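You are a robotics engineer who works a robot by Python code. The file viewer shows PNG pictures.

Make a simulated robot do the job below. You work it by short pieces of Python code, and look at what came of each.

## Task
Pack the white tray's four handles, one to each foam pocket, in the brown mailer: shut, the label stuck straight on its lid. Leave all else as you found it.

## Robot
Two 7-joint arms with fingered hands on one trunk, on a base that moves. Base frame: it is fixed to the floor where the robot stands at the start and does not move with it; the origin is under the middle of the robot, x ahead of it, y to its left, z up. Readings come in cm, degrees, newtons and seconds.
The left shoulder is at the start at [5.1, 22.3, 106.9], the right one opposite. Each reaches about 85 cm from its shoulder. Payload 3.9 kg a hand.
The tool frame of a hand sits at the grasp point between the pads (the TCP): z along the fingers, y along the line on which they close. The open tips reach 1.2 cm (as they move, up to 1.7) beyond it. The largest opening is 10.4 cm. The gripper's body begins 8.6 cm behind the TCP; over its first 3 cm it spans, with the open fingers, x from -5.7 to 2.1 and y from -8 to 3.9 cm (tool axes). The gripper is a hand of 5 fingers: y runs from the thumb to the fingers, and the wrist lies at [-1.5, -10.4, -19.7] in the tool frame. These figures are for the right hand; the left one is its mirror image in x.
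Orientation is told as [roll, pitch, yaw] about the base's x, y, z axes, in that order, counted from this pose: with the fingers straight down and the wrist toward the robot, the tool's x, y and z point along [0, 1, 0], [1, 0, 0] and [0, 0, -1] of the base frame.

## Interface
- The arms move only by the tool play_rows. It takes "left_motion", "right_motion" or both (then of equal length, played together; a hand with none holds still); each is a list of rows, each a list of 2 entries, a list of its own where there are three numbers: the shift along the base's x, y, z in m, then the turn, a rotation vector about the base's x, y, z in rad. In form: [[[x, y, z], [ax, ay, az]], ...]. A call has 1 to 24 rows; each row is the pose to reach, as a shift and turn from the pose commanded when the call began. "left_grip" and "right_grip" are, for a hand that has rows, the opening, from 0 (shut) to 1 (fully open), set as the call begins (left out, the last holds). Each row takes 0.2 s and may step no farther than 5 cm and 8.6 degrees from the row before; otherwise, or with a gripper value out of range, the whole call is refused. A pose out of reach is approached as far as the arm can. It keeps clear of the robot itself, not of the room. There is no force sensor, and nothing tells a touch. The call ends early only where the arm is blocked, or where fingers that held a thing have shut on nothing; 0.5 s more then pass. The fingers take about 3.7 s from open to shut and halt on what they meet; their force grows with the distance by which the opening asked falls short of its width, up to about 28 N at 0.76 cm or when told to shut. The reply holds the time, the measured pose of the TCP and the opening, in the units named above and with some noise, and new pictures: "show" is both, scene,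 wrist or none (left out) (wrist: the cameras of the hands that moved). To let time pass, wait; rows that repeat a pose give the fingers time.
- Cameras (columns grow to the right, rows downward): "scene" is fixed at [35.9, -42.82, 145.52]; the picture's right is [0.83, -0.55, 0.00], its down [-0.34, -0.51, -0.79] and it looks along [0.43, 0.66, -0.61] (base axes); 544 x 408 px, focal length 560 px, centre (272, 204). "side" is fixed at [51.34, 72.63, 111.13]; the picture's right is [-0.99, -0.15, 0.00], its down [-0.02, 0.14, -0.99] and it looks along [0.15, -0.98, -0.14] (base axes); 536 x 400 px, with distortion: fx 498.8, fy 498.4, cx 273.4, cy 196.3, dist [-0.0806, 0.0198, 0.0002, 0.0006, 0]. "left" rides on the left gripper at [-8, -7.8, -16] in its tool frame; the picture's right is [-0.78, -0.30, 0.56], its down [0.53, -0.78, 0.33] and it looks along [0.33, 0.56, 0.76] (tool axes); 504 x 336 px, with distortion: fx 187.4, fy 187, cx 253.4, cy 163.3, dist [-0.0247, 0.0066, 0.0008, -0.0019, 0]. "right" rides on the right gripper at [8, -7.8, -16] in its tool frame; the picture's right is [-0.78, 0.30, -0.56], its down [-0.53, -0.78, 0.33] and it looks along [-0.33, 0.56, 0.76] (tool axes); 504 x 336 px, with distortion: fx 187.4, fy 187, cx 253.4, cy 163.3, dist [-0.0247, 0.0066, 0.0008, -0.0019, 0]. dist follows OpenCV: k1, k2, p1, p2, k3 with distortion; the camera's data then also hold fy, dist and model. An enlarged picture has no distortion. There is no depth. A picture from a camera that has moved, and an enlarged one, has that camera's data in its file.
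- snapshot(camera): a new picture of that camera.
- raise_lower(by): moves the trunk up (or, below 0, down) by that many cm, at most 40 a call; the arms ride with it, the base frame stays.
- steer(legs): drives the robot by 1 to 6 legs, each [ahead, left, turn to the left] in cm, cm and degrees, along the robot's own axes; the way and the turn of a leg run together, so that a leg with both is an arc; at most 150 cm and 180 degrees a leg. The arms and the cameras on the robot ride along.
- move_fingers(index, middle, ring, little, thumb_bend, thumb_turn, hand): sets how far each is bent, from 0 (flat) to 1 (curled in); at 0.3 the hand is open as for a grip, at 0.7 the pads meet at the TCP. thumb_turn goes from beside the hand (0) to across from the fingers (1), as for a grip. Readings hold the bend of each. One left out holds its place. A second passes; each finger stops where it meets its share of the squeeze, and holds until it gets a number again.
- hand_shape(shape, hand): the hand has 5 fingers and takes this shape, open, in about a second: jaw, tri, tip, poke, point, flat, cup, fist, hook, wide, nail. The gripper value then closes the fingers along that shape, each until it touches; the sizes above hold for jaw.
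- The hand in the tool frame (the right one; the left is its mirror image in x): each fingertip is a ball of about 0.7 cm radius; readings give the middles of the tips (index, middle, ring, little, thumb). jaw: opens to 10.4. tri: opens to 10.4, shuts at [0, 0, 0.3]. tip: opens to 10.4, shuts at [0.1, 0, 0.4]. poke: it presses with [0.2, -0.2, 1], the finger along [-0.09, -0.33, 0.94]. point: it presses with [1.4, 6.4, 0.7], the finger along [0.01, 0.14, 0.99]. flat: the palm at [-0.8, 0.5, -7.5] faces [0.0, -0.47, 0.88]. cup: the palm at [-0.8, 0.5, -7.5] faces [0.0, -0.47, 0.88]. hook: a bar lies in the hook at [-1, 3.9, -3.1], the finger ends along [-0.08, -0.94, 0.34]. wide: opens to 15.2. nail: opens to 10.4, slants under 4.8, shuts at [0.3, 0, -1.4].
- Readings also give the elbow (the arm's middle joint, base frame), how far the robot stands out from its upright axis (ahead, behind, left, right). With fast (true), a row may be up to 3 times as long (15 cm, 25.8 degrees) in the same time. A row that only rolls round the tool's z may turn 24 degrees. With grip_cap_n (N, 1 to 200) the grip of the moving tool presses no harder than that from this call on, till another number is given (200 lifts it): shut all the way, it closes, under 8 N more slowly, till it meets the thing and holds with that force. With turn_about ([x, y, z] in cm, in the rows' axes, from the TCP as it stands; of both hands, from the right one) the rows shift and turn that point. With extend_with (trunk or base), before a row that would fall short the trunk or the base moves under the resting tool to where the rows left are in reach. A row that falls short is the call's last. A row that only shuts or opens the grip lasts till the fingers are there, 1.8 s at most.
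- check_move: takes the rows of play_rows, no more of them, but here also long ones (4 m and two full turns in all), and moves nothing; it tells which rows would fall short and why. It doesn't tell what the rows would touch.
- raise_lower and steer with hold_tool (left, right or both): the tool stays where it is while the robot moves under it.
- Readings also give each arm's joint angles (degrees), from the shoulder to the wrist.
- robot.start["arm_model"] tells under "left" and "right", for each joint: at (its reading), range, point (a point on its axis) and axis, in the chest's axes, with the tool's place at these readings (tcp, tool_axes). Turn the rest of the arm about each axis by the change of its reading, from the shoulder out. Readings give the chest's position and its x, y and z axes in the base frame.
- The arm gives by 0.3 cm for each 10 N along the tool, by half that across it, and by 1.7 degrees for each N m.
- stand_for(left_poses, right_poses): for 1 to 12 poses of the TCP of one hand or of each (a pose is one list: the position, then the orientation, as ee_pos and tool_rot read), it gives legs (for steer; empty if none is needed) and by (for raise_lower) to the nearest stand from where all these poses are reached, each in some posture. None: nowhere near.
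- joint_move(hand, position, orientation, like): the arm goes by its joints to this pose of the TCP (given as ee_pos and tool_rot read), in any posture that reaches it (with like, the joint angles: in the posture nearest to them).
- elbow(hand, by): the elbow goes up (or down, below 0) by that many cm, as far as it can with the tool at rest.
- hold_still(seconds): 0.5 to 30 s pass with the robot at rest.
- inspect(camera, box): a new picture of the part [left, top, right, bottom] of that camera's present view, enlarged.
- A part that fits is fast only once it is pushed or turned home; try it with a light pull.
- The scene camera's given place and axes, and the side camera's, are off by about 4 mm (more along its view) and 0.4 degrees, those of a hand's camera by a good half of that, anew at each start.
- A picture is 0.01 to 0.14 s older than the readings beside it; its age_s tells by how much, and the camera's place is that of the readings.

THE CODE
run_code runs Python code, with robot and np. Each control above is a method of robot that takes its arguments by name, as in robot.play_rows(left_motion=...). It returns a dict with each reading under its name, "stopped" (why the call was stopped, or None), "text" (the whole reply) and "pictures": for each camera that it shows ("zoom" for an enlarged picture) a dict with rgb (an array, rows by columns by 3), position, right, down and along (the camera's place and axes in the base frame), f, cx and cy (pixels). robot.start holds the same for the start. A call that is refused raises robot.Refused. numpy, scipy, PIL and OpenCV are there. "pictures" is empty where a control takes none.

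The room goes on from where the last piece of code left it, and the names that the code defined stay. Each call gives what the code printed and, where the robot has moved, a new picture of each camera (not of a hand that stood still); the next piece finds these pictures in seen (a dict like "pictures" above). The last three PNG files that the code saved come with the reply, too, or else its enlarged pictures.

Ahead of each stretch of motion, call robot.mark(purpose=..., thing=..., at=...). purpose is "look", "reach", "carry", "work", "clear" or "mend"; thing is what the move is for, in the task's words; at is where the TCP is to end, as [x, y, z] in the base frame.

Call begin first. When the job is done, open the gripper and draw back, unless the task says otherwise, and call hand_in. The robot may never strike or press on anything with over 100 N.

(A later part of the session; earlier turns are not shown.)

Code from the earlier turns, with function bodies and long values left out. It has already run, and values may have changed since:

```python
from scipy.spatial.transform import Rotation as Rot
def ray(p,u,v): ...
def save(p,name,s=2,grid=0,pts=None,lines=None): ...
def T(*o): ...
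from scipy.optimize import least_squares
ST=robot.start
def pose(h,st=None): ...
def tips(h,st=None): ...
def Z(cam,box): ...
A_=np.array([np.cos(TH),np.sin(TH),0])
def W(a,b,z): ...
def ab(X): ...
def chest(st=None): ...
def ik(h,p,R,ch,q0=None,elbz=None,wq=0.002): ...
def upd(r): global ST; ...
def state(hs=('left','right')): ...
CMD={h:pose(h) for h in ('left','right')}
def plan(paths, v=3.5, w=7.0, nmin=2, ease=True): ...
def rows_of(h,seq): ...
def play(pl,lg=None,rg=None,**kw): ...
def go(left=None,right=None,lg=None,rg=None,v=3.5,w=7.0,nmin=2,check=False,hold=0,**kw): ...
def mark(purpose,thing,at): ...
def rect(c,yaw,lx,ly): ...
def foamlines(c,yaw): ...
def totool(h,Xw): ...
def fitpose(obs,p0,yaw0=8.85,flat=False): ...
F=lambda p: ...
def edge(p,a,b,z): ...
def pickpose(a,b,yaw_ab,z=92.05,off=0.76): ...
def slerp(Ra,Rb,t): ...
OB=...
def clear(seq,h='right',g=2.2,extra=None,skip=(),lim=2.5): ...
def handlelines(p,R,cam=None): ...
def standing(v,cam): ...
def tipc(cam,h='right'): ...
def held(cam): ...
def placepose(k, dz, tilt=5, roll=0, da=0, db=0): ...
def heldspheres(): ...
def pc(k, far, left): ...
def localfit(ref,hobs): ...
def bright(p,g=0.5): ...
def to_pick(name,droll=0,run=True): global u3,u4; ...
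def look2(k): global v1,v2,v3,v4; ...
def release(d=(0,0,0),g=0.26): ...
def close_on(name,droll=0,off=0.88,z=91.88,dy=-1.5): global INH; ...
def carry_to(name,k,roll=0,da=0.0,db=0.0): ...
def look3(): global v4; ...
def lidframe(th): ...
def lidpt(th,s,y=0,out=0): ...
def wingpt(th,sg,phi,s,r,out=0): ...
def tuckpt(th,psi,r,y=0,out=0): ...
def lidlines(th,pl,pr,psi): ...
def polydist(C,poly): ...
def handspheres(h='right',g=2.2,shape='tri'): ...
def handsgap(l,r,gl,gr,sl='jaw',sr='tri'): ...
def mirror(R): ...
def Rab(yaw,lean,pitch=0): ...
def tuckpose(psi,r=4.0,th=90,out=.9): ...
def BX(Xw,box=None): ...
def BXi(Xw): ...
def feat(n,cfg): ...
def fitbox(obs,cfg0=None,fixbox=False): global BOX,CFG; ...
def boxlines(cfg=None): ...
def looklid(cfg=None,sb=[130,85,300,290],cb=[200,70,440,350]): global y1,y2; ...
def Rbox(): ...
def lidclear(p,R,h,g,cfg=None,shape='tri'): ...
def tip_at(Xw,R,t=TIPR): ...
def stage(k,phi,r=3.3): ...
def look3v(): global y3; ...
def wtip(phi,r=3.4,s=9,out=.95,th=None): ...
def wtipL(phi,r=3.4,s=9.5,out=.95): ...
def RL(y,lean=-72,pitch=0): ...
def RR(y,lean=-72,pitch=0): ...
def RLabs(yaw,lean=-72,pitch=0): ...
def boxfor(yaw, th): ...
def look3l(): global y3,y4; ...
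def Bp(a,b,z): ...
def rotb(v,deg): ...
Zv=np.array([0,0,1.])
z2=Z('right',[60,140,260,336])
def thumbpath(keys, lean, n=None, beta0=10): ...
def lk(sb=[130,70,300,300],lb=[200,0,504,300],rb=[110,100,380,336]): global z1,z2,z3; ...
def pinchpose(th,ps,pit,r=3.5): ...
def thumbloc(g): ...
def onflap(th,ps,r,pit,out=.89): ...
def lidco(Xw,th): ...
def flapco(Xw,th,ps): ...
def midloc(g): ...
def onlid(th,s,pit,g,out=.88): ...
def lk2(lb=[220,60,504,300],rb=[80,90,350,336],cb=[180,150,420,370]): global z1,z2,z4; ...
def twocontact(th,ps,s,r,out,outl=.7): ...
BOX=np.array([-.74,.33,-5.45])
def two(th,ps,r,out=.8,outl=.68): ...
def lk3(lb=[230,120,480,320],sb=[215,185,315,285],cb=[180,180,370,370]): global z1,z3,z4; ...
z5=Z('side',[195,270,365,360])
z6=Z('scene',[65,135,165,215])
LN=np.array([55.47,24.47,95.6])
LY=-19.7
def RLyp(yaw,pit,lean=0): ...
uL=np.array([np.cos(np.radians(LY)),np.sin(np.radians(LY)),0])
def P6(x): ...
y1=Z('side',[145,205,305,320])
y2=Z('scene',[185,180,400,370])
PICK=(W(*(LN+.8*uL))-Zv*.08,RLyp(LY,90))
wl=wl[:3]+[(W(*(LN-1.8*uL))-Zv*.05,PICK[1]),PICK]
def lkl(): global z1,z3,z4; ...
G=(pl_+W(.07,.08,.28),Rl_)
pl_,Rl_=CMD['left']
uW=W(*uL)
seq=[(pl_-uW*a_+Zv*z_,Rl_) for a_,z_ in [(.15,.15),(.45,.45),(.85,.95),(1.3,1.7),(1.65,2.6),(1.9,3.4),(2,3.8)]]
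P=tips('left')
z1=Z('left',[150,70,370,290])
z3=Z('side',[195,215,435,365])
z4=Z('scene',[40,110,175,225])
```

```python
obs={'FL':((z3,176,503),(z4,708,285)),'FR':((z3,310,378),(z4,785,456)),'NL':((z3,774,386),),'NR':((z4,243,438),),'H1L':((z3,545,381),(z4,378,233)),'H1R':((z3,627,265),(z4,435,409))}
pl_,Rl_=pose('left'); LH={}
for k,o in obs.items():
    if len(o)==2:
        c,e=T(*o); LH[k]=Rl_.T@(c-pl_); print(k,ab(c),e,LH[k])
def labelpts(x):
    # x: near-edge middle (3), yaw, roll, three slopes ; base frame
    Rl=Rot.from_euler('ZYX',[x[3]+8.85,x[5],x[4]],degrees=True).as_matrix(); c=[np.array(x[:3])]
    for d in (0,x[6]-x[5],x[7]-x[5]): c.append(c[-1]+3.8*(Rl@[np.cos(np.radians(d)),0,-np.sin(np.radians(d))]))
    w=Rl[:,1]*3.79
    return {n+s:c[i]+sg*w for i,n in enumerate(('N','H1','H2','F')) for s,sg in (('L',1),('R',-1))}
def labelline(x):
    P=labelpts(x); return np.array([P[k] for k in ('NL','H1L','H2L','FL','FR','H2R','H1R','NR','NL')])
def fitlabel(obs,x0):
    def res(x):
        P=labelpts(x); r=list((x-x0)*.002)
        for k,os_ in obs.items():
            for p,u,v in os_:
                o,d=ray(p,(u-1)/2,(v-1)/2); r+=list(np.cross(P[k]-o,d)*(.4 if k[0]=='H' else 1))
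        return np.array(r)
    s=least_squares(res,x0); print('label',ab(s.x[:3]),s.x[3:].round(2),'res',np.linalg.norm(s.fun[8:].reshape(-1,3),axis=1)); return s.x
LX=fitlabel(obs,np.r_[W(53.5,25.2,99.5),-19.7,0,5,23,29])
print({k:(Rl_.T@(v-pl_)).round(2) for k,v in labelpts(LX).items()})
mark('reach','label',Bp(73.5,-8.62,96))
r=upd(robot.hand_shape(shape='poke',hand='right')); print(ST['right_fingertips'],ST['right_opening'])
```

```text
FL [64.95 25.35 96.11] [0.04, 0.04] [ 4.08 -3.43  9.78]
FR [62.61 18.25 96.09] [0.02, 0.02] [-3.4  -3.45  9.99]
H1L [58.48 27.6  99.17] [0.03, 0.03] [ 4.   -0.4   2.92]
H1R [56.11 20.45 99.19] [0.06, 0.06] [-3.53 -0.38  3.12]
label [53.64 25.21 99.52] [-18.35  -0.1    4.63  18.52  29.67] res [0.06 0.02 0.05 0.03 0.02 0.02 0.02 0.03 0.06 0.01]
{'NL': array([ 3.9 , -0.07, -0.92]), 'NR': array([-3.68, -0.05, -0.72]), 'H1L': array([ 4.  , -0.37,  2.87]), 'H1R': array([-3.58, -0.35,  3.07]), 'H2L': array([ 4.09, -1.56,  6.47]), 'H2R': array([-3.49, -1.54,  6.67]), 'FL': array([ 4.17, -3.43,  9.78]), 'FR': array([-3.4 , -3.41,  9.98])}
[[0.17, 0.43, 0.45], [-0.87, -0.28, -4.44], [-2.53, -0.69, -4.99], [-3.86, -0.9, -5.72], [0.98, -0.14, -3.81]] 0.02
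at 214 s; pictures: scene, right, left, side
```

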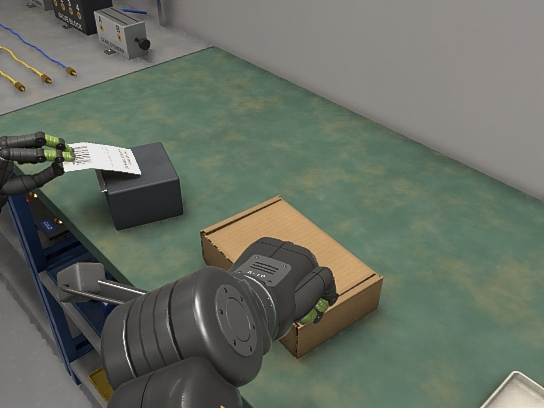

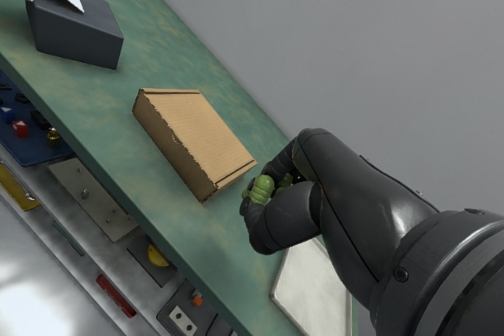

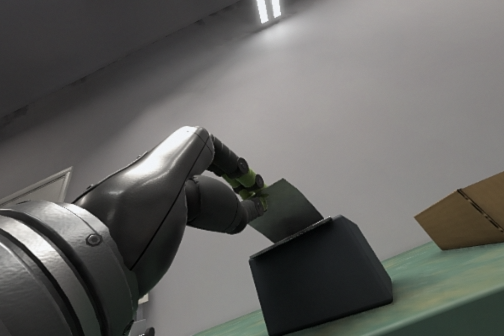

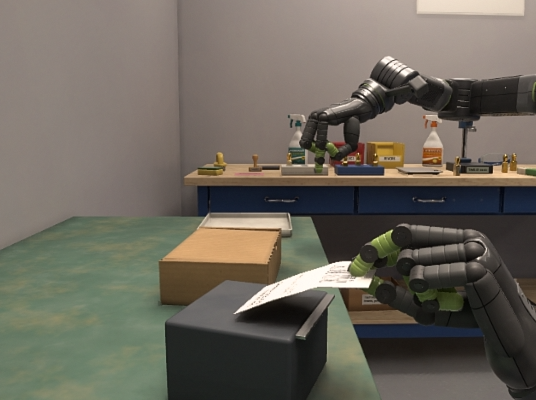

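```python
fitbox([('FLt',y1,823,401),('FRt',y1,913,165),('BLt',y1,96,385),('FLt',y2,149,218),('FRt',y2,565,637),('BLt',y2,487,65),('BRt',y2,931,416)])
FE=np.array([.39,-3.42,9.88]); dY=1.5
def labpose(pit,h,a=75.05):
    R=RLyp(BOX[2]-dY,pit); return Bp(a,-8.62,94.15+h)-R@FE,R
HOV=labpose(84,.8)
pl_,Rl_=CMD['left']; pr,Rr=CMD['right']
tP=np.array([.17,.43,.45]); RP=RR(40,-8,30)
RH=(Bp(73.6,-12.5,100.5)-RP@tP,RP)
wl=[(W(55,19,101.6),slerp(Rl_,HOV[1],.2)),(W(61.5,2,101.8),slerp(Rl_,HOV[1],.75)),(HOV[0]+W(-.3,1.0,.9),HOV[1]),HOV]
wr=[(pr*.8+RH[0]*.2+Zv*.7,slerp(Rr,RP,.2)),(pr*.3+RH[0]*.7+Zv*1.2,slerp(Rr,RP,.75)),(RH[0]+W(-.6,-.4,.4),RP),RH]
pl=go(left=wl,right=wr,v=2.4,w=5,check=True)
OB['lid']=([61.2,-19.5,88],[76.25,2.9,94.16])
print(ab(HOV[0]),clear(pl['left'],'left',0,skip=('label',),lim=4),min(handsgap(l,r,0,0,'tri','tri') for l,r in zip(pl['left'],pl['right'])))
print([round((p+R@FE)[2],1) for p,R in pl['left']])
```

```text
box [-0.81  0.36 -5.5 ] cfg [ 0. 88. 89. 90.] res [0.05 0.11 0.07 0.06 0.1  0.04 0.02]
17 rows; every row is in reach
left fingertips at the last pose, as now bent (base frame): [[65.7, 1.1, 99.6], [65.6, 2.8, 99.6], [58.6, 4.2, 99.6], [58.1, 5.4, 99.4], [65.3, 1.9, 98.5]]
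right fingertips at the last pose, as now bent (base frame): [[73.5, -1.3, 100.5], [71.8, -3.2, 104.8], [72.4, -4.7, 105.4], [72.9, -6.0, 106.3], [70.9, -1.6, 103.9]]
[64.76 -8.05 99.38] {'printer': (3.45, 0, [-0.0, -0.8, 0.3]), 'lid': (1.87, 16, [-0.0, -3.0, -4.8]), 'front': (2.2, 16, [-0.1, -2.5, -3.0]), 'table': (3.29, 16, [1.5, -5.5, -13.5])} 5.401394971461993
[np.float64(96.6), np.float64(97.5), np.float64(98.0), np.float64(98.0), np.float64(97.9), np.float64(97.9), np.float64(97.8), np.float64(97.8), np.float64(97.7), np.float64(97.7), np.float64(97.6), np.float64(97.5), np.float64(97.2), np.float64(96.8), np.float64(96.2), np.float64(95.5), np.float64(95.0)]
at 214 s; pictures: scene, side
```

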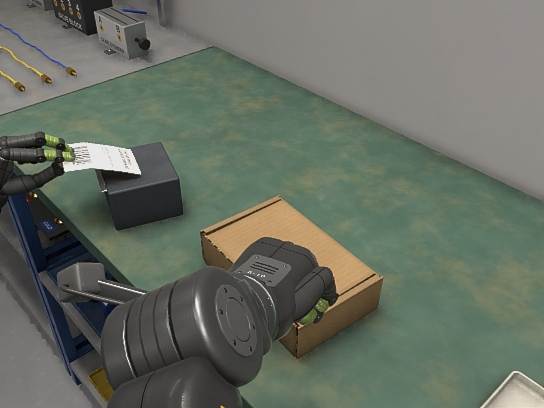

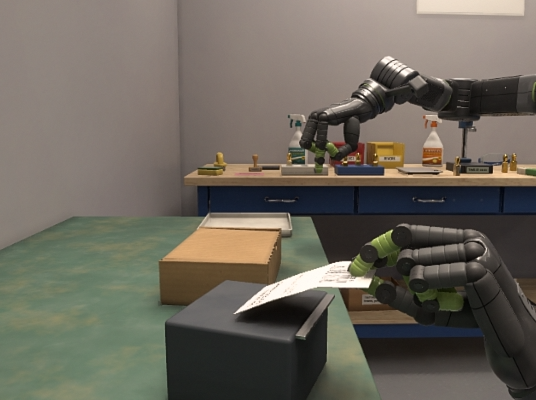

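```python
HOV=labpose(84,1.2)
wl=[(W(55,19,101.6),slerp(Rl_,HOV[1],.2)),(W(61.5,2,101.9),slerp(Rl_,HOV[1],.75)),(HOV[0]+W(-.3,1.0,.7),HOV[1]),HOV]
mark('carry','label',HOV[0])
go(left=wl,right=wr,v=2.4,w=5); state(); print(ST['left_fingertips'])
def held_label():
    p,R=pose('left'); return np.array([p+R@LHL[k] for k in ('NL','H1L','H2L','FL','FR','H2R','H1R','NR','NL')])
LHL={'NL':[3.9,-.07,-.92],'NR':[-3.68,-.05,-.72],'H1L':[4,-.37,2.87],'H1R':[-3.58,-.35,3.07],'H2L':[4.09,-1.56,6.47],'H2R':[-3.49,-1.54,6.67],'FL':[4.17,-3.43,9.78],'FR':[-3.4,-3.41,9.98]}
def lkp(extra=[]):
    global z2,z3,z4
    P=np.r_[tips('left')[[0,1,4]],tips('right')[:1]]
    L=[np.array([Bp(a_,b_,z_) for a_,b_,z_ in [(63.65,-4.83,93.98),(75.05,-4.83,94.15),(75.05,-12.41,94.15),(63.65,-12.41,93.98),(63.65,-4.83,93.98)]]),boxlines()[4]]+extra
    z2=Z('right',[90,70,340,310]); save(z2,'a.png',2,50,pts=P,lines=L)
    z3=Z('side',[150,170,320,295]); save(z3,'b.png',2,50,pts=P,lines=L)
    z4=Z('scene',[185,160,400,370]); save(z4,'c.png',2,50,pts=P,lines=L)
lkp([held_label()])
```

```text
left rows 17 err ab [-0.15 -0.06 -0.14] deg [0.04 0.3  0.35] open 0.01
right rows 17 err ab [0.16 0.05 0.03] deg [ 0.09 -0.03 -0.02] open 0.02
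left tcp [65.09, 1.93, 99.64] ab [64.61 -8.11 99.64] rot [0.0, -83.7, 2.2] open 0.01 q [26.5, 4.0, -49.2, 86.3, -100.9, -52.2, 102.9] elbow ab [27.76 21.29 88.16]
right tcp [73.27, -1.65, 100.8] ab [ 72.14 -12.9  100.8 ] rot [-12.3, -22.6, 47.4] open 0.02 q [87.2, 29.5, -87.3, 80.1, 61.5, -31.8, 15.1] elbow ab [ 32.97 -40.11 115.3 ]
t 219.0 base [7.3, 2.03, 0.1] chest [5.46, 1.98, 117.83] [0.9993, 0.0007, -0.0383]
[[-0.93, 0.27, 0.43], [0.91, 0.32, 0.35], [2.57, -0.34, -6.46], [3.81, -0.65, -6.94], [0.11, -0.79, 0.15]]
at 219 s; pictures: scene, right, left, side, a.png, b.png, c.png
```

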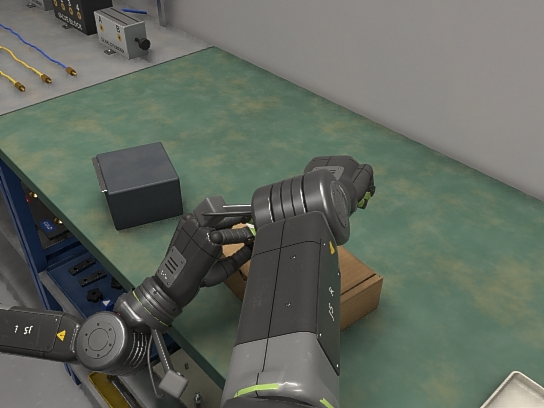

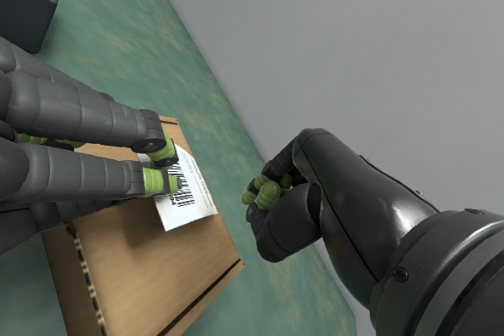

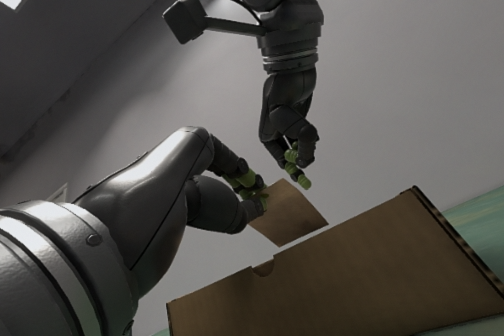

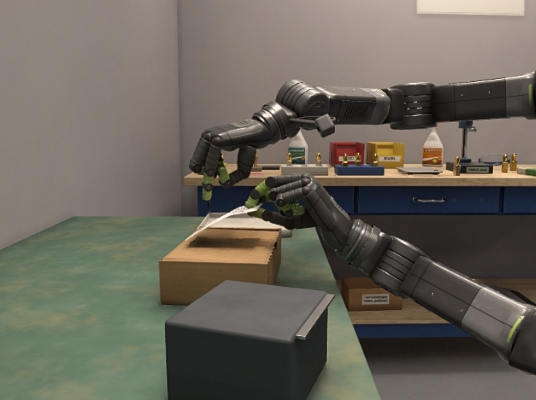

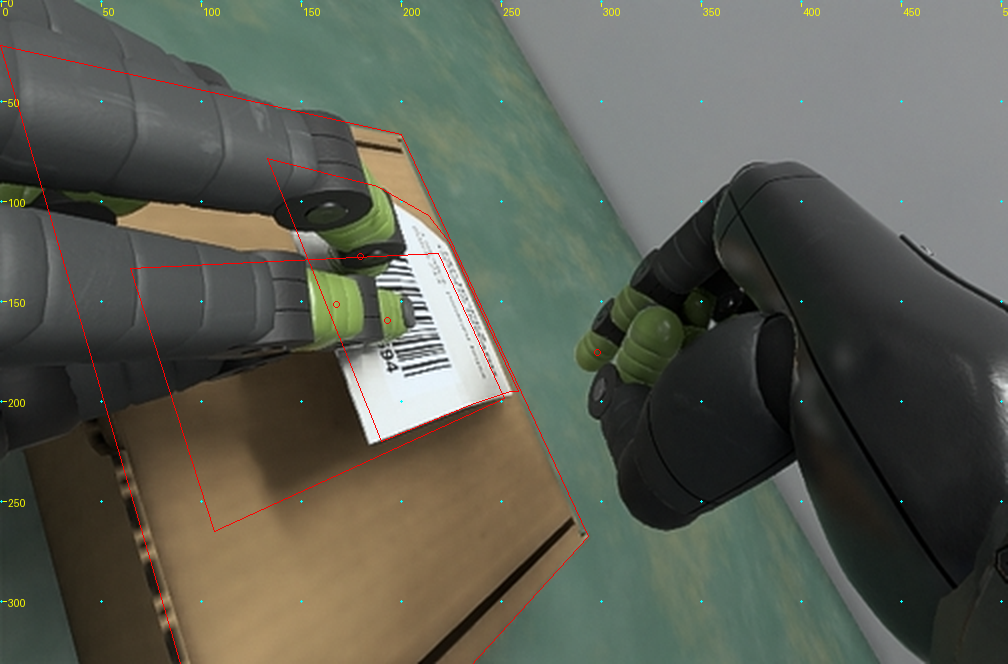

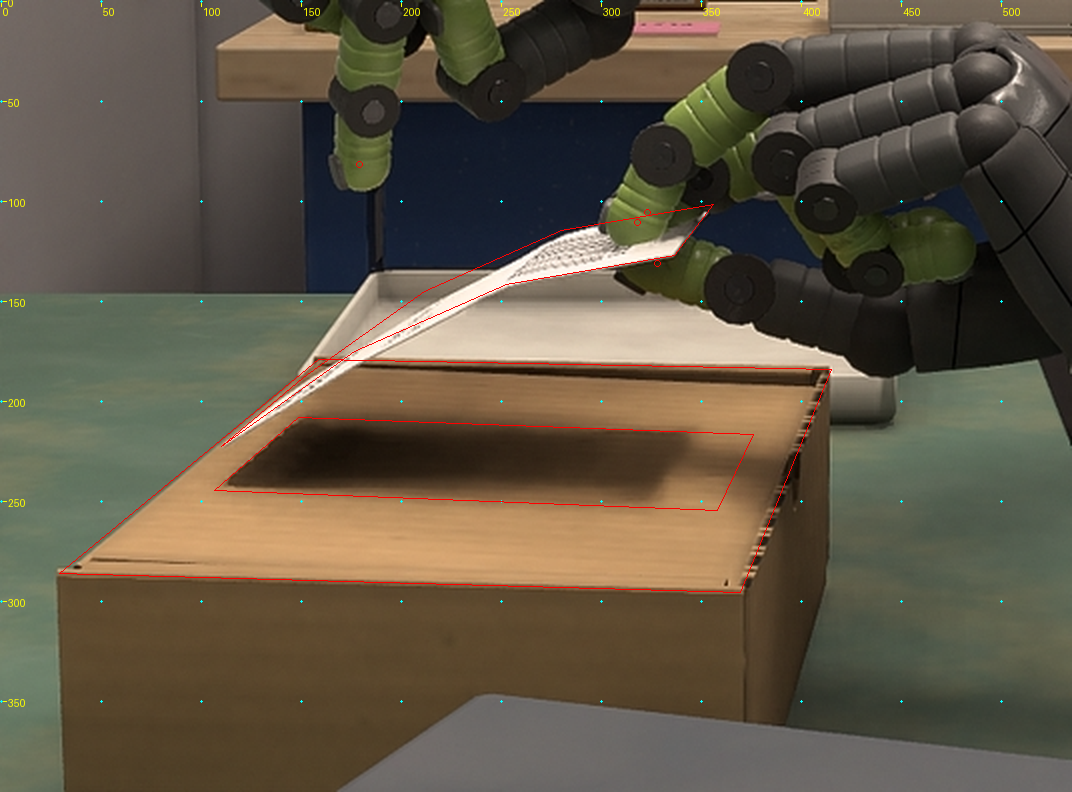

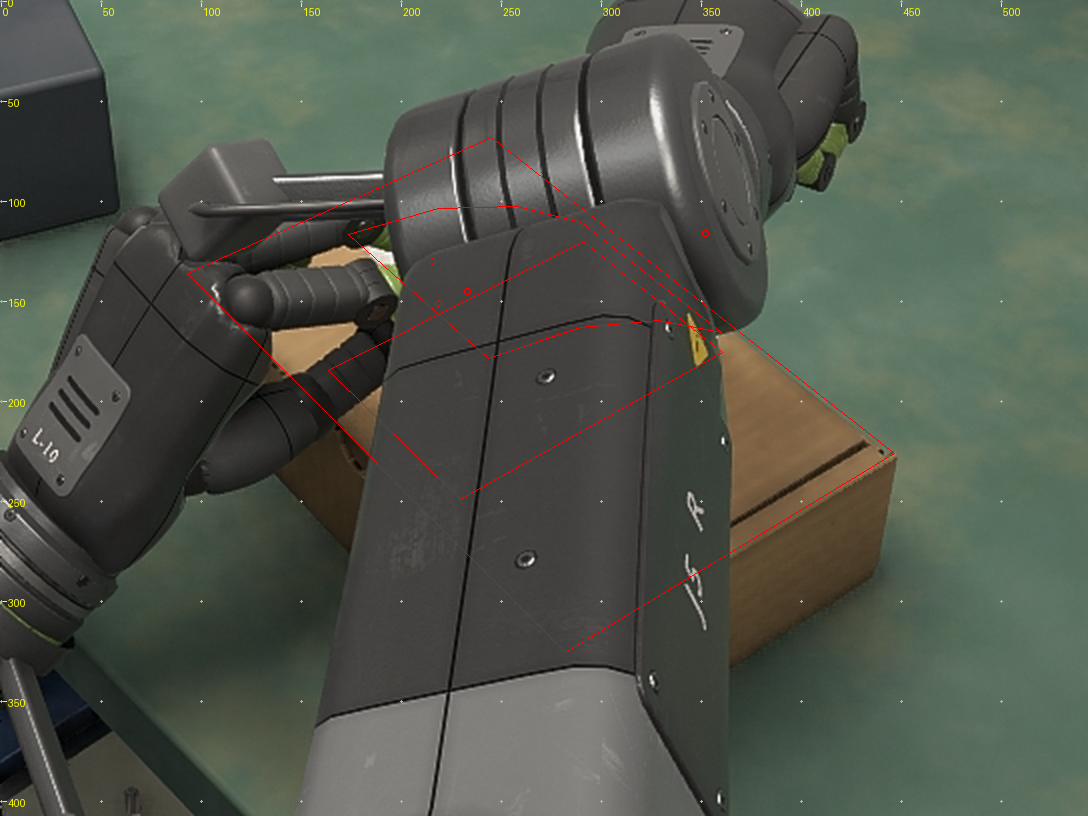

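```python
z1=Z('left',[150,150,504,336]); save(bright(z1,.6),'a.png',2,50,lines=[held_label(),boxlines()[4]])
LX=fitlabel({'FL':((z3,222,446),),'FR':((z2,513,395),),'NL':((z3,674,256),),'NR':((z2,370,443),),'H1L':((z3,505,284),),'H1R':((z3,562,233),)},np.r_[Bp(64.6,-8.6,99.7),-5.5,0,11,27,34])
print({k:BXi(v).round(2) for k,v in labelpts(LX).items()})
print([BXi(v).round(2) for v in held_label()[[0,3,4,7]]])
Lfin=(Bp(65.1,-8.75,97.1),RLyp(BOX[2]-dY,76))
print(clear([Lfin],'left',0,lim=4),clear([Lfin],'left',1.5,lim=4))
for yaw,lean,pit in [(40,-8,30),(40,-22,28),(50,-20,30),(55,-15,32),(60,-20,32),(50,-30,30)]:
    R=RR(yaw,lean,pit); o=[]
    for a_ in (73.3,69.4):
        x_=(Bp(a_,-8.62,94.85)-R@tP,R); q,e,pts=ik('right',*x_,chest()); o.append((round(handsgap(Lfin,x_,1.5,0,'tri','tri'),1),q.round(0)))
    print(yaw,lean,pit,o)
```

```text
label [63.76 -7.81 99.58] [-6.12  1.53  9.45 25.97 36.1 ] res [0.02 0.02 0.02 0.01 0.03 0.05]
{'NL': array([64.62, -4.84, 99.68]), 'NR': array([ 64.5 , -12.41,  99.48]), 'H1L': array([68.36, -4.88, 99.05]), 'H1R': array([ 68.25, -12.45,  98.85]), 'H2L': array([71.78, -4.89, 97.39]), 'H2R': array([ 71.66, -12.46,  97.19]), 'FL': array([74.85, -4.87, 95.15]), 'FR': array([ 74.74, -12.45,  94.95])}
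[array([64.59, -4.92, 99.67]), array([74.86, -4.86, 95.16]), array([ 74.91, -12.43,  95.16]), array([ 64.64, -12.5 ,  99.67])]
{'table': (3.26, 0, [1.5, -5.5, -13.5]), 'front': (0.53, 0, [-0.1, -1.9, -1.6]), 'lid': (0.36, 0, [-0.1, -2.5, -3.0])} {'table': (3.26, 0, [1.5, -5.5, -13.5]), 'front': (-0.05, 0, [-0.1, -2.5, -1.6]), 'lid': (-0.06, 0, [-0.1, -2.5, -1.6])}
40 -8 30 [(1.3, array([ 80.,  24., -86.,  77.,  49., -31.,  22.])), (-0.3, array([ 77.,  28., -83.,  88.,  41., -36.,  29.]))]
40 -22 28 [(3.0, array([ 77.,  22., -77.,  66.,  87., -33., -11.])), (0.8, array([ 80.,  28., -85.,  79.,  79., -29.,   4.]))]
50 -20 30 [(3.3, array([ 77.,  20., -74.,  62.,  90., -39., -27.])), (0.9, array([ 79.,  27., -81.,  76.,  86., -34., -14.]))]
55 -15 32 [(3.0, array([ 79.,  21., -78.,  66.,  87., -36., -27.])), (0.7, array([ 82.,  27., -86.,  79.,  80., -31., -13.]))]
60 -20 32 [(3.7, array([ 77.,  17., -70.,  56.,  94., -46., -42.])), (0.9, array([ 77.,  24., -76.,  71.,  91., -42., -31.]))]
50 -30 30 [(4.2, array([ 74.,  15., -63.,  50.,  99., -50., -39.])), (1.4, array([ 73.,  23., -69.,  66.,  97., -45., -28.]))]
at 219 s; pictures: a.png
```

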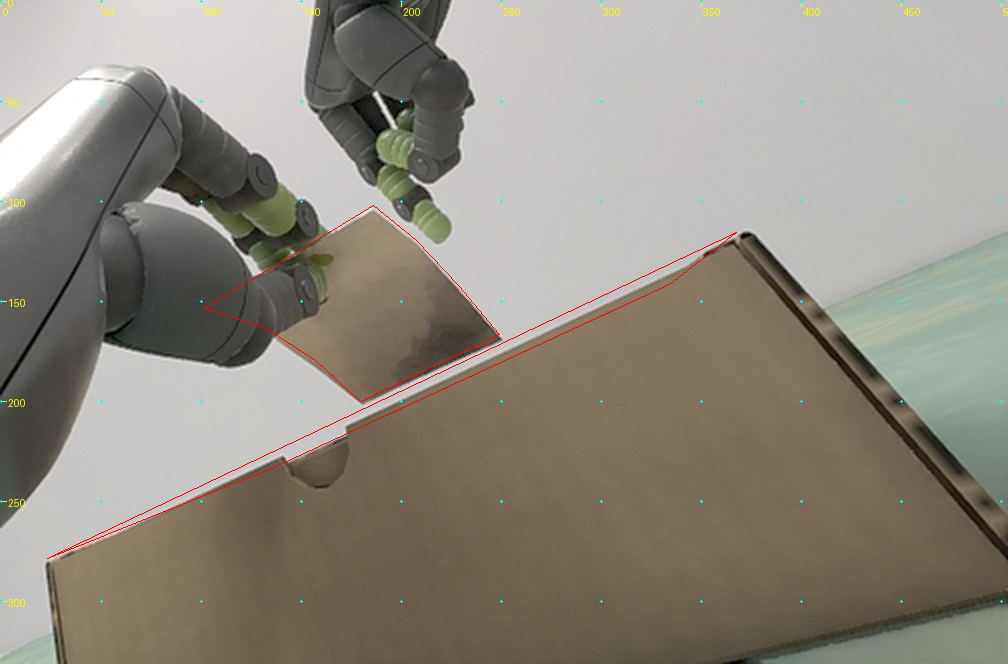

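```python
H1t=np.array([.21,-.36,2.97])
def lpose(aH,zH,pit):
    R=RLyp(BOX[2]-dY-.1,pit); return Bp(aH,-8.62,zH)-R@H1t+W(.12,.05,.1),R
def onc(z): return 75.05-np.sqrt(7.59**2-(z-94.15)**2)
seql=[lpose(68.43,98.6,84),lpose(68.5,98.2,84),lpose(onc(97.9),97.9,84)]+[lpose(onc(z),z,pt) for z,pt in [(97.5,82.5),(97.05,80.7),(96.65,79),(96.42,78.2),(96.35,78)]]
RP=RR(45,-22,29)
def rp(a,b,z,R=None): R=RP if R is None else R; return Bp(a,b,z)-R@tP,R
plr=plan({'right':[rp(73.3,-9.4,97.6),rp(73.2,-8.62,95.75)]},v=1.0,w=3.5,ease=True)['right']
print(len(plr))
seql=seql+[seql[-1]]*max(0,len(plr)-len(seql)); plr=[CMD['right']]*(len(seql)-len(plr))+plr
a0=onc(96.35)
seql+=[lpose(a0+.02,96.35,78),lpose(a0+.2,96.35,78),lpose(a0+.38,96.35,78),lpose(a0+.38,96.35,78)]
plr+=[rp(73.17,-8.62,95.35),rp(73.15,-8.62,95.0),rp(73.15,-8.62,94.72),rp(73.15,-8.62,94.56)]
print([round(handsgap(l,r,0,0,'tri','tri'),1) for l,r in zip(seql,plr)],clear(seql,'left',0,lim=3),ab(CMD['left'][0]),ab(seql[0][0]))
print(robot.check_move(left_motion=rows_of('left',seql),right_motion=rows_of('right',plr))['text'][:200])
mark('work','label',plr[-1][0])
play({'left':seql,'right':plr}); state(); print(ST['right_fingertips'][0],BXi(tips('right')[0]))
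lkp()
```

```text
9
[5.3, 5.0, 4.8, 4.7, 4.6, 4.3, 4.0, 3.7, 3.6, 3.4, 3.2, 3.0, 3.0] {'front': (0.78, 7, [-0.1, -1.9, -1.6]), 'lid': (0.49, 12, [-0.1, -2.5, -3.0]), 'table': (2.58, 2, [1.5, -5.5, -13.5])} [64.76 -8.05 99.78] [64.82 -7.98 99.37]
every row is in reach
left fingertips at the last pose, as now bent (base frame): [[65.6, 1.2, 97.5], [65.5, 2.9, 97.5], [58.6, 4.3, 98.3], [58.0, 5.4, 98.2], [65.1, 2.0, 96.5]]
right fingertips at th
left rows 13 err ab [-0.   -0.05 -0.1 ] deg [-0.15  0.12  0.27] open 0.01
right rows 13 err ab [0.05 0.07 0.23] deg [ 0.31 -0.19  0.06] open 0.02
left tcp [65.1, 2.03, 97.32] ab [64.64 -8.01 97.32] rot [-0.8, -77.9, 2.8] open 0.01 q [24.3, 3.1, -47.4, 87.6, -95.6, -49.6, 98.0] elbow ab [26.23 21.05 87.83]
right tcp [72.61, 2.13, 95.06] ab [72.07 -9.07 95.06] rot [0.7, -20.4, 52.2] open 0.02 q [80.2, 22.1, -82.5, 64.1, 96.7, -32.2, -20.7] elbow ab [ 34.6  -36.34 111.58]
t 222.1 base [7.3, 2.03, 0.1] chest [5.29, 2.11, 117.7] [0.9993, 0.0007, -0.0383]
[0.24, 0.23, 0.4] [73.   -8.65 94.77]
at 222 s; pictures: scene, right, left, side, a.png, b.png, c.png
```

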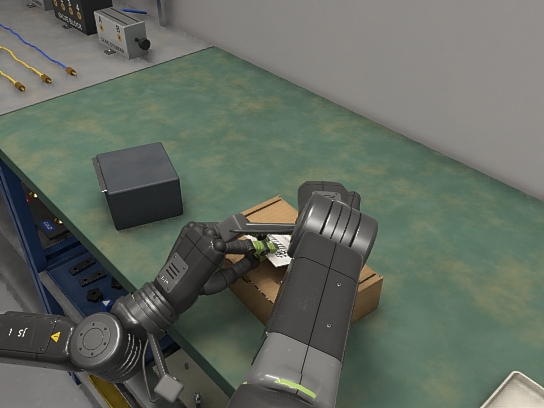

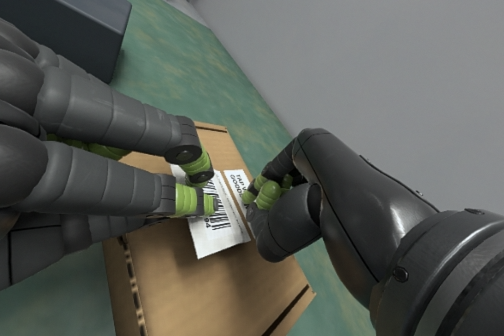

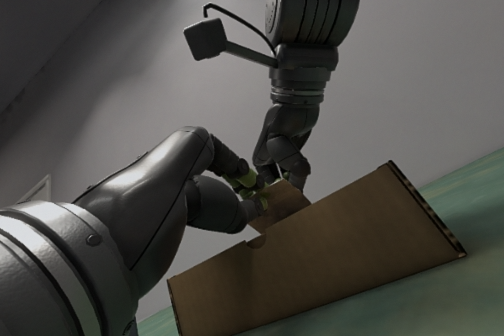

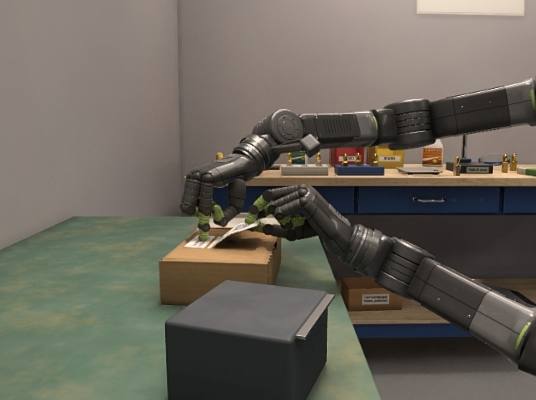

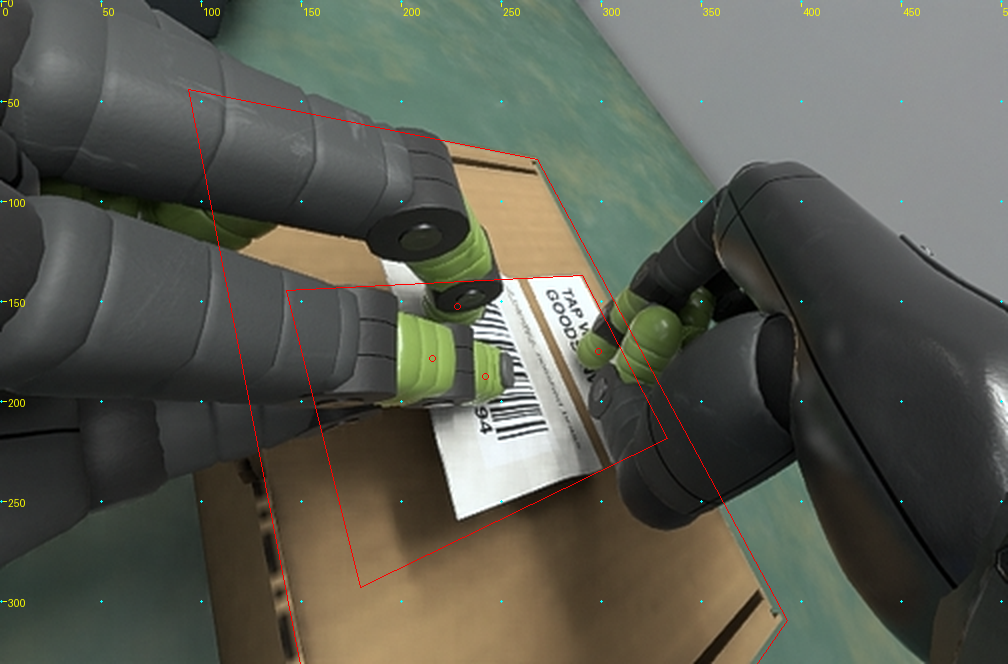

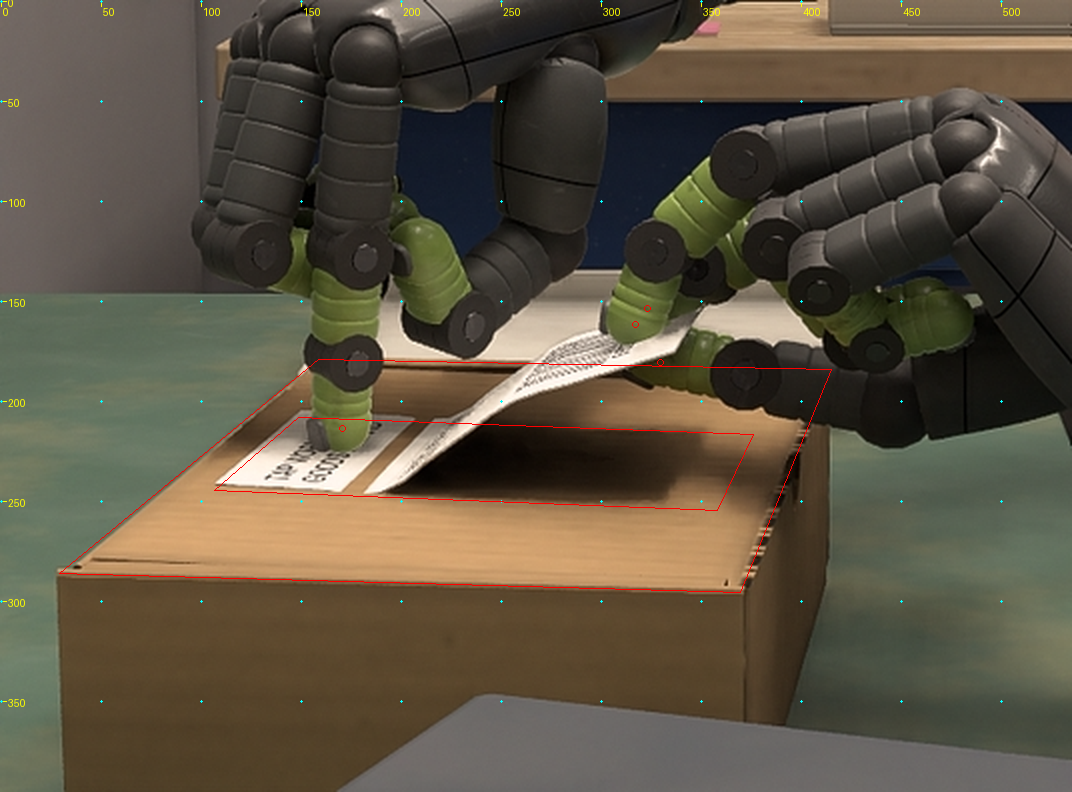

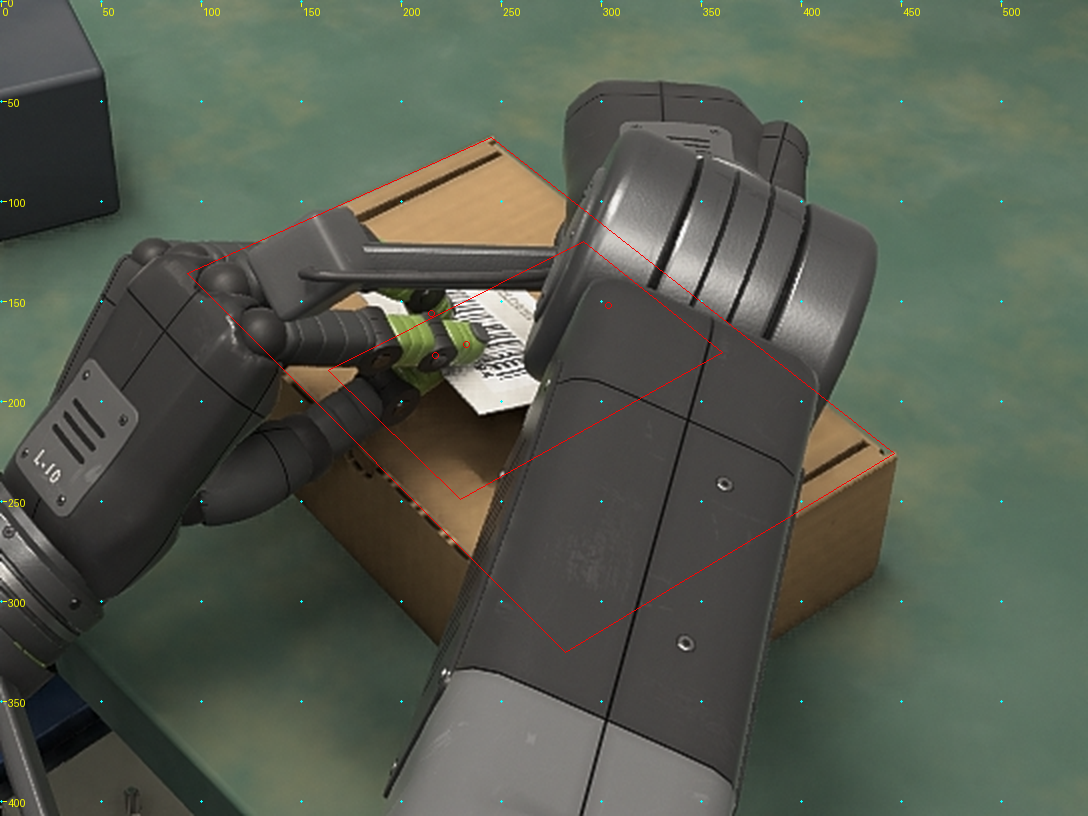

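```python
pl_,Rl_=CMD['left']; bx=Rbox()@A_
seql=[(pl_-bx*d+Zv*z_,Rl_) for d,z_ in [(0,0),(0,.05),(.05,.15),(.3,.25),(.9,.3),(1.8,.3),(2.9,.3),(3.8,.3),(4.2,.3)]]
mark('clear','label',seql[-1][0])
play({'left':seql,'right':[CMD['right']]*len(seql)},lg=1.5/10.4); state(); print(BXi(tips('right')[0]))
lkp()
```

```text
left rows 9 err ab [-0.11 -0.1  -0.14] deg [-0.09  0.11  0.16] open 1.77
right rows 9 err ab [0.02 0.03 0.21] deg [ 0.31 -0.05 -0.01] open 0.02
left tcp [60.81, 1.72, 97.58] ab [60.35 -7.66 97.58] rot [-0.5, -77.9, 2.4] open 1.77 q [18.8, 4.3, -48.8, 95.6, -95.9, -50.8, 93.2] elbow ab [23.37 21.97 86.49]
right tcp [72.59, 2.08, 95.04] ab [72.05 -9.11 95.04] rot [0.8, -20.3, 52.1] open 0.02 q [80.2, 22.0, -82.5, 64.0, 96.8, -32.3, -20.8] elbow ab [ 34.6  -36.34 111.58]
t 225.2 base [7.29, 2.03, 0.1] chest [5.25, 2.09, 117.7] [0.9993, 0.0006, -0.038]
[72.77 -9.02 94.67]
at 225 s; pictures: scene, left, side, a.png, b.png, c.png
```

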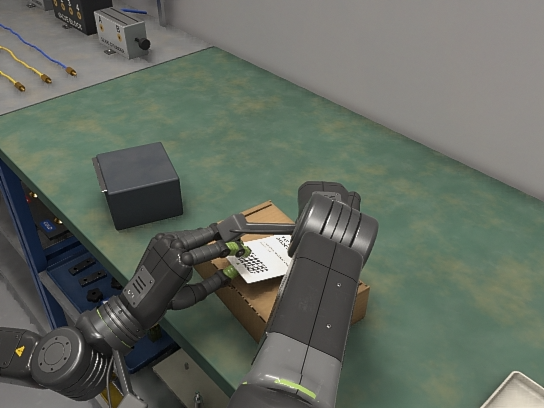

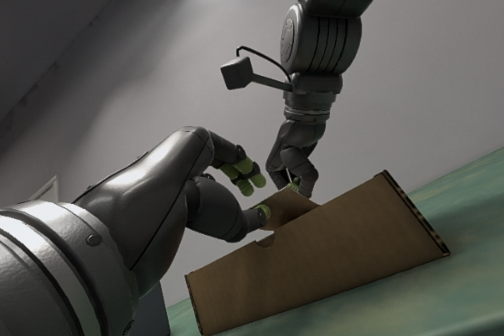

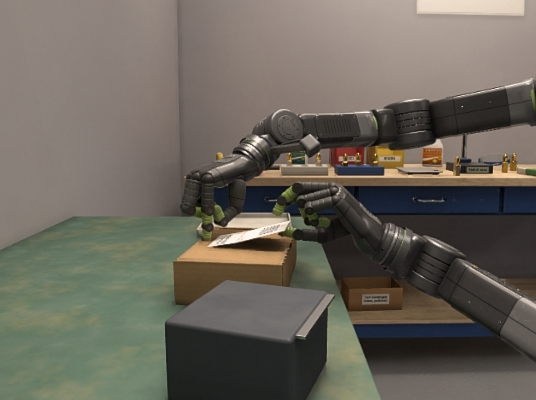

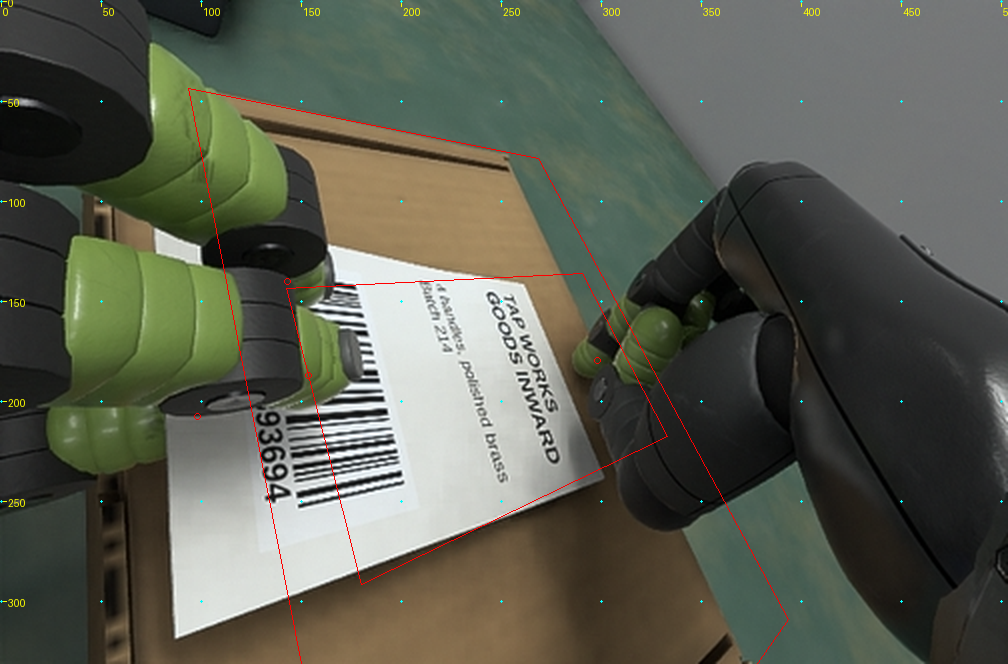

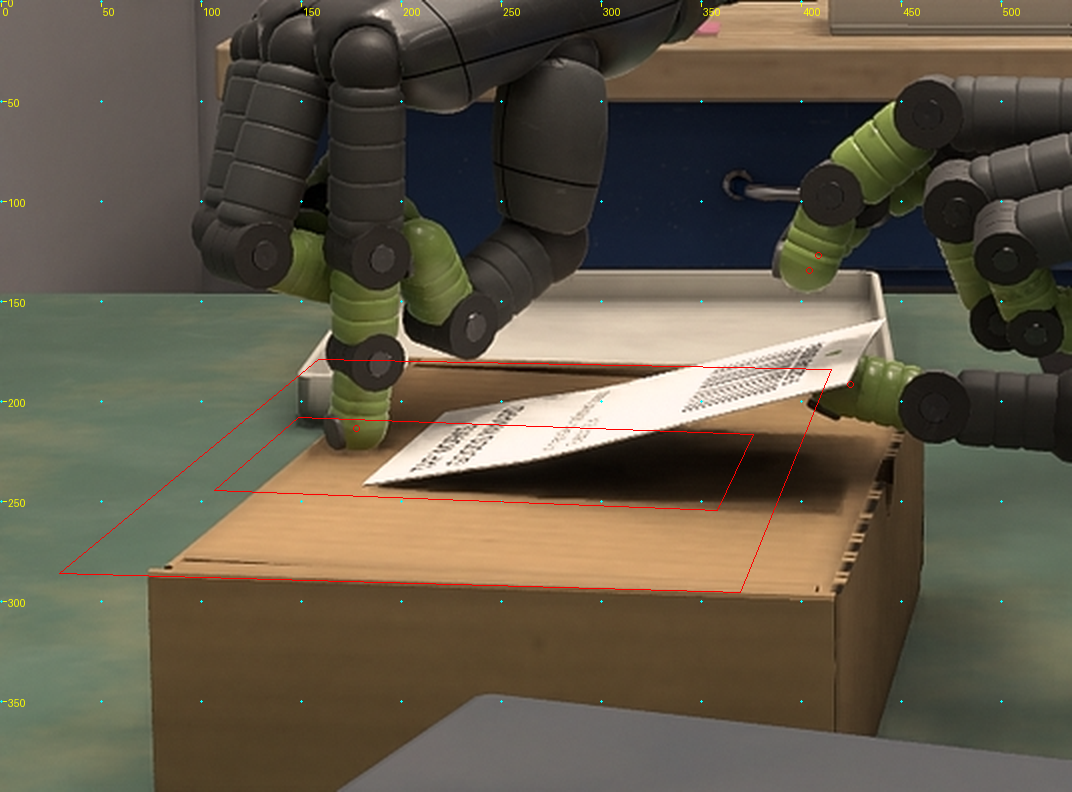

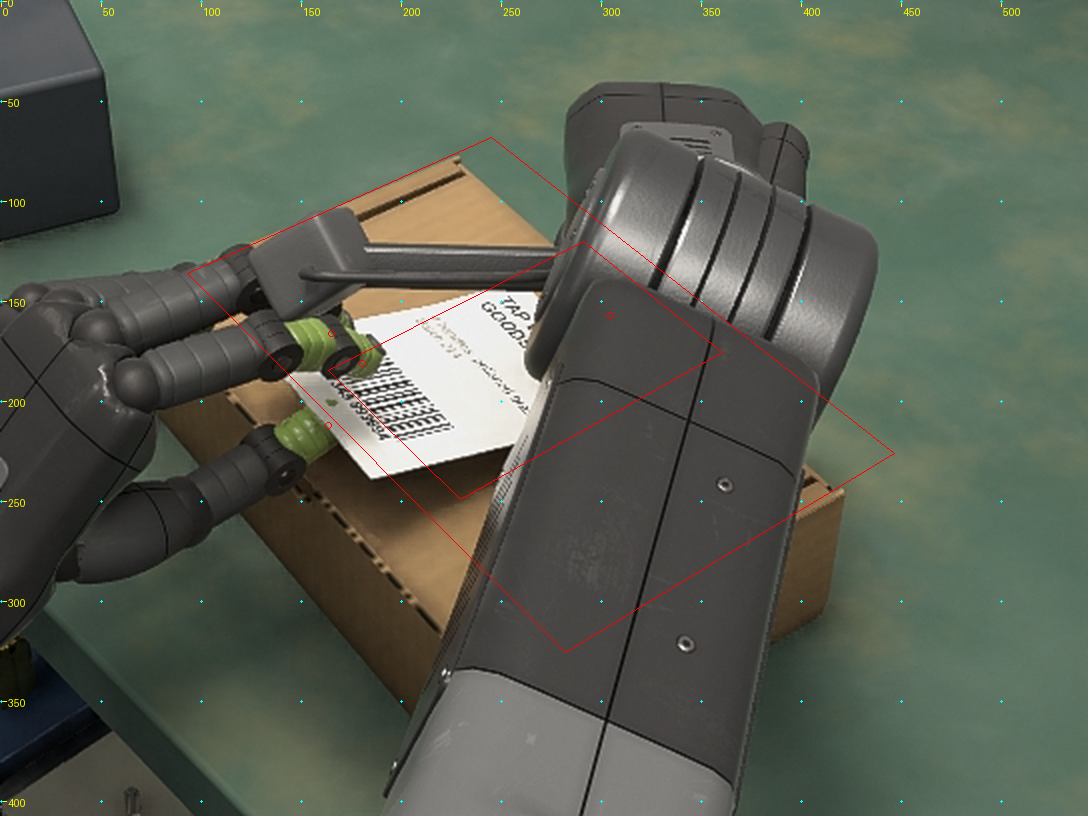

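```python
print(ST['left_fingertips'],ST['left_bend'],ST['right_fingertips'][0])
fitbox([('FLt',z3,834,599),('BLt',z3,149,570),('BLt',z4,458,157),('BRt',z4,846,490),('BLt',z2,507,156),('BRt',z3,404,358)])
LX=fitlabel({'FL':((z3,362,486),(z2,523,285)),'FR':((z2,603,479),(z3,445,412)),'NR':((z2,175,638),(z4,371,479),(z3,884,319)),'NL':((z3,846,383),),'H2L':((z3,535,464),),'H1L':((z3,690,420),)},np.r_[Bp(63,-8.6,97),-5.5,0,14,20,10])
print({k:BXi(v).round(2) for k,v in labelpts(LX).items()}); print([BXi(t).round(2) for t in tips('left')[[0,1,4]]],BXi(tips('right')[0]))
z5=Z('side',[260,195,330,260]); save(bright(z5,.8),'a.png',2,50,pts=tips('left'))
z6=Z('side',[185,210,275,275]); save(bright(z6,.8),'b.png',2,50,lines=[labelline(LX)])
z7=Z('left',[225,165,335,250]); save(bright(z7,.5),'c.png',2,50,pts=tips('left'))
```

```text
[[-0.87, 1.47, 0.4], [0.92, 1.43, 0.42], [2.47, -0.65, -5.62], [3.73, -0.8, -6.18], [-0.02, -1.54, 0.18]] [0.64, 0.65, 0.95, 0.96, 0.62, 1.0] [0.18, -0.15, 0.34]
box [-2.92  0.53 -6.83] cfg [ 0. 88. 89. 90.] res [0.05 0.1  0.05 0.07 0.17 0.08]
label [59.74 -7.24 96.94] [-8.21  0.22 13.59 20.6   8.41] res [0.1  0.15 0.17 0.17 0.08 0.08 0.13 0.1  0.09 0.05]
{'NL': array([62.71, -4.78, 96.95]), 'NR': array([ 62.52, -12.36,  96.92]), 'H1L': array([66.4 , -4.87, 96.06]), 'H1R': array([ 66.21, -12.45,  96.03]), 'H2L': array([69.96, -4.95, 94.72]), 'H2R': array([ 69.77, -12.53,  94.69]), 'FL': array([73.72, -5.04, 94.17]), 'FR': array([ 73.53, -12.62,  94.14])}
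[array([63.97, -9.78, 98.94]), array([63.98, -7.99, 98.89]), array([63.12, -8.93, 96.04])] [74.9  -8.86 94.67]
at 225 s; pictures: a.png, b.png, c.png
```

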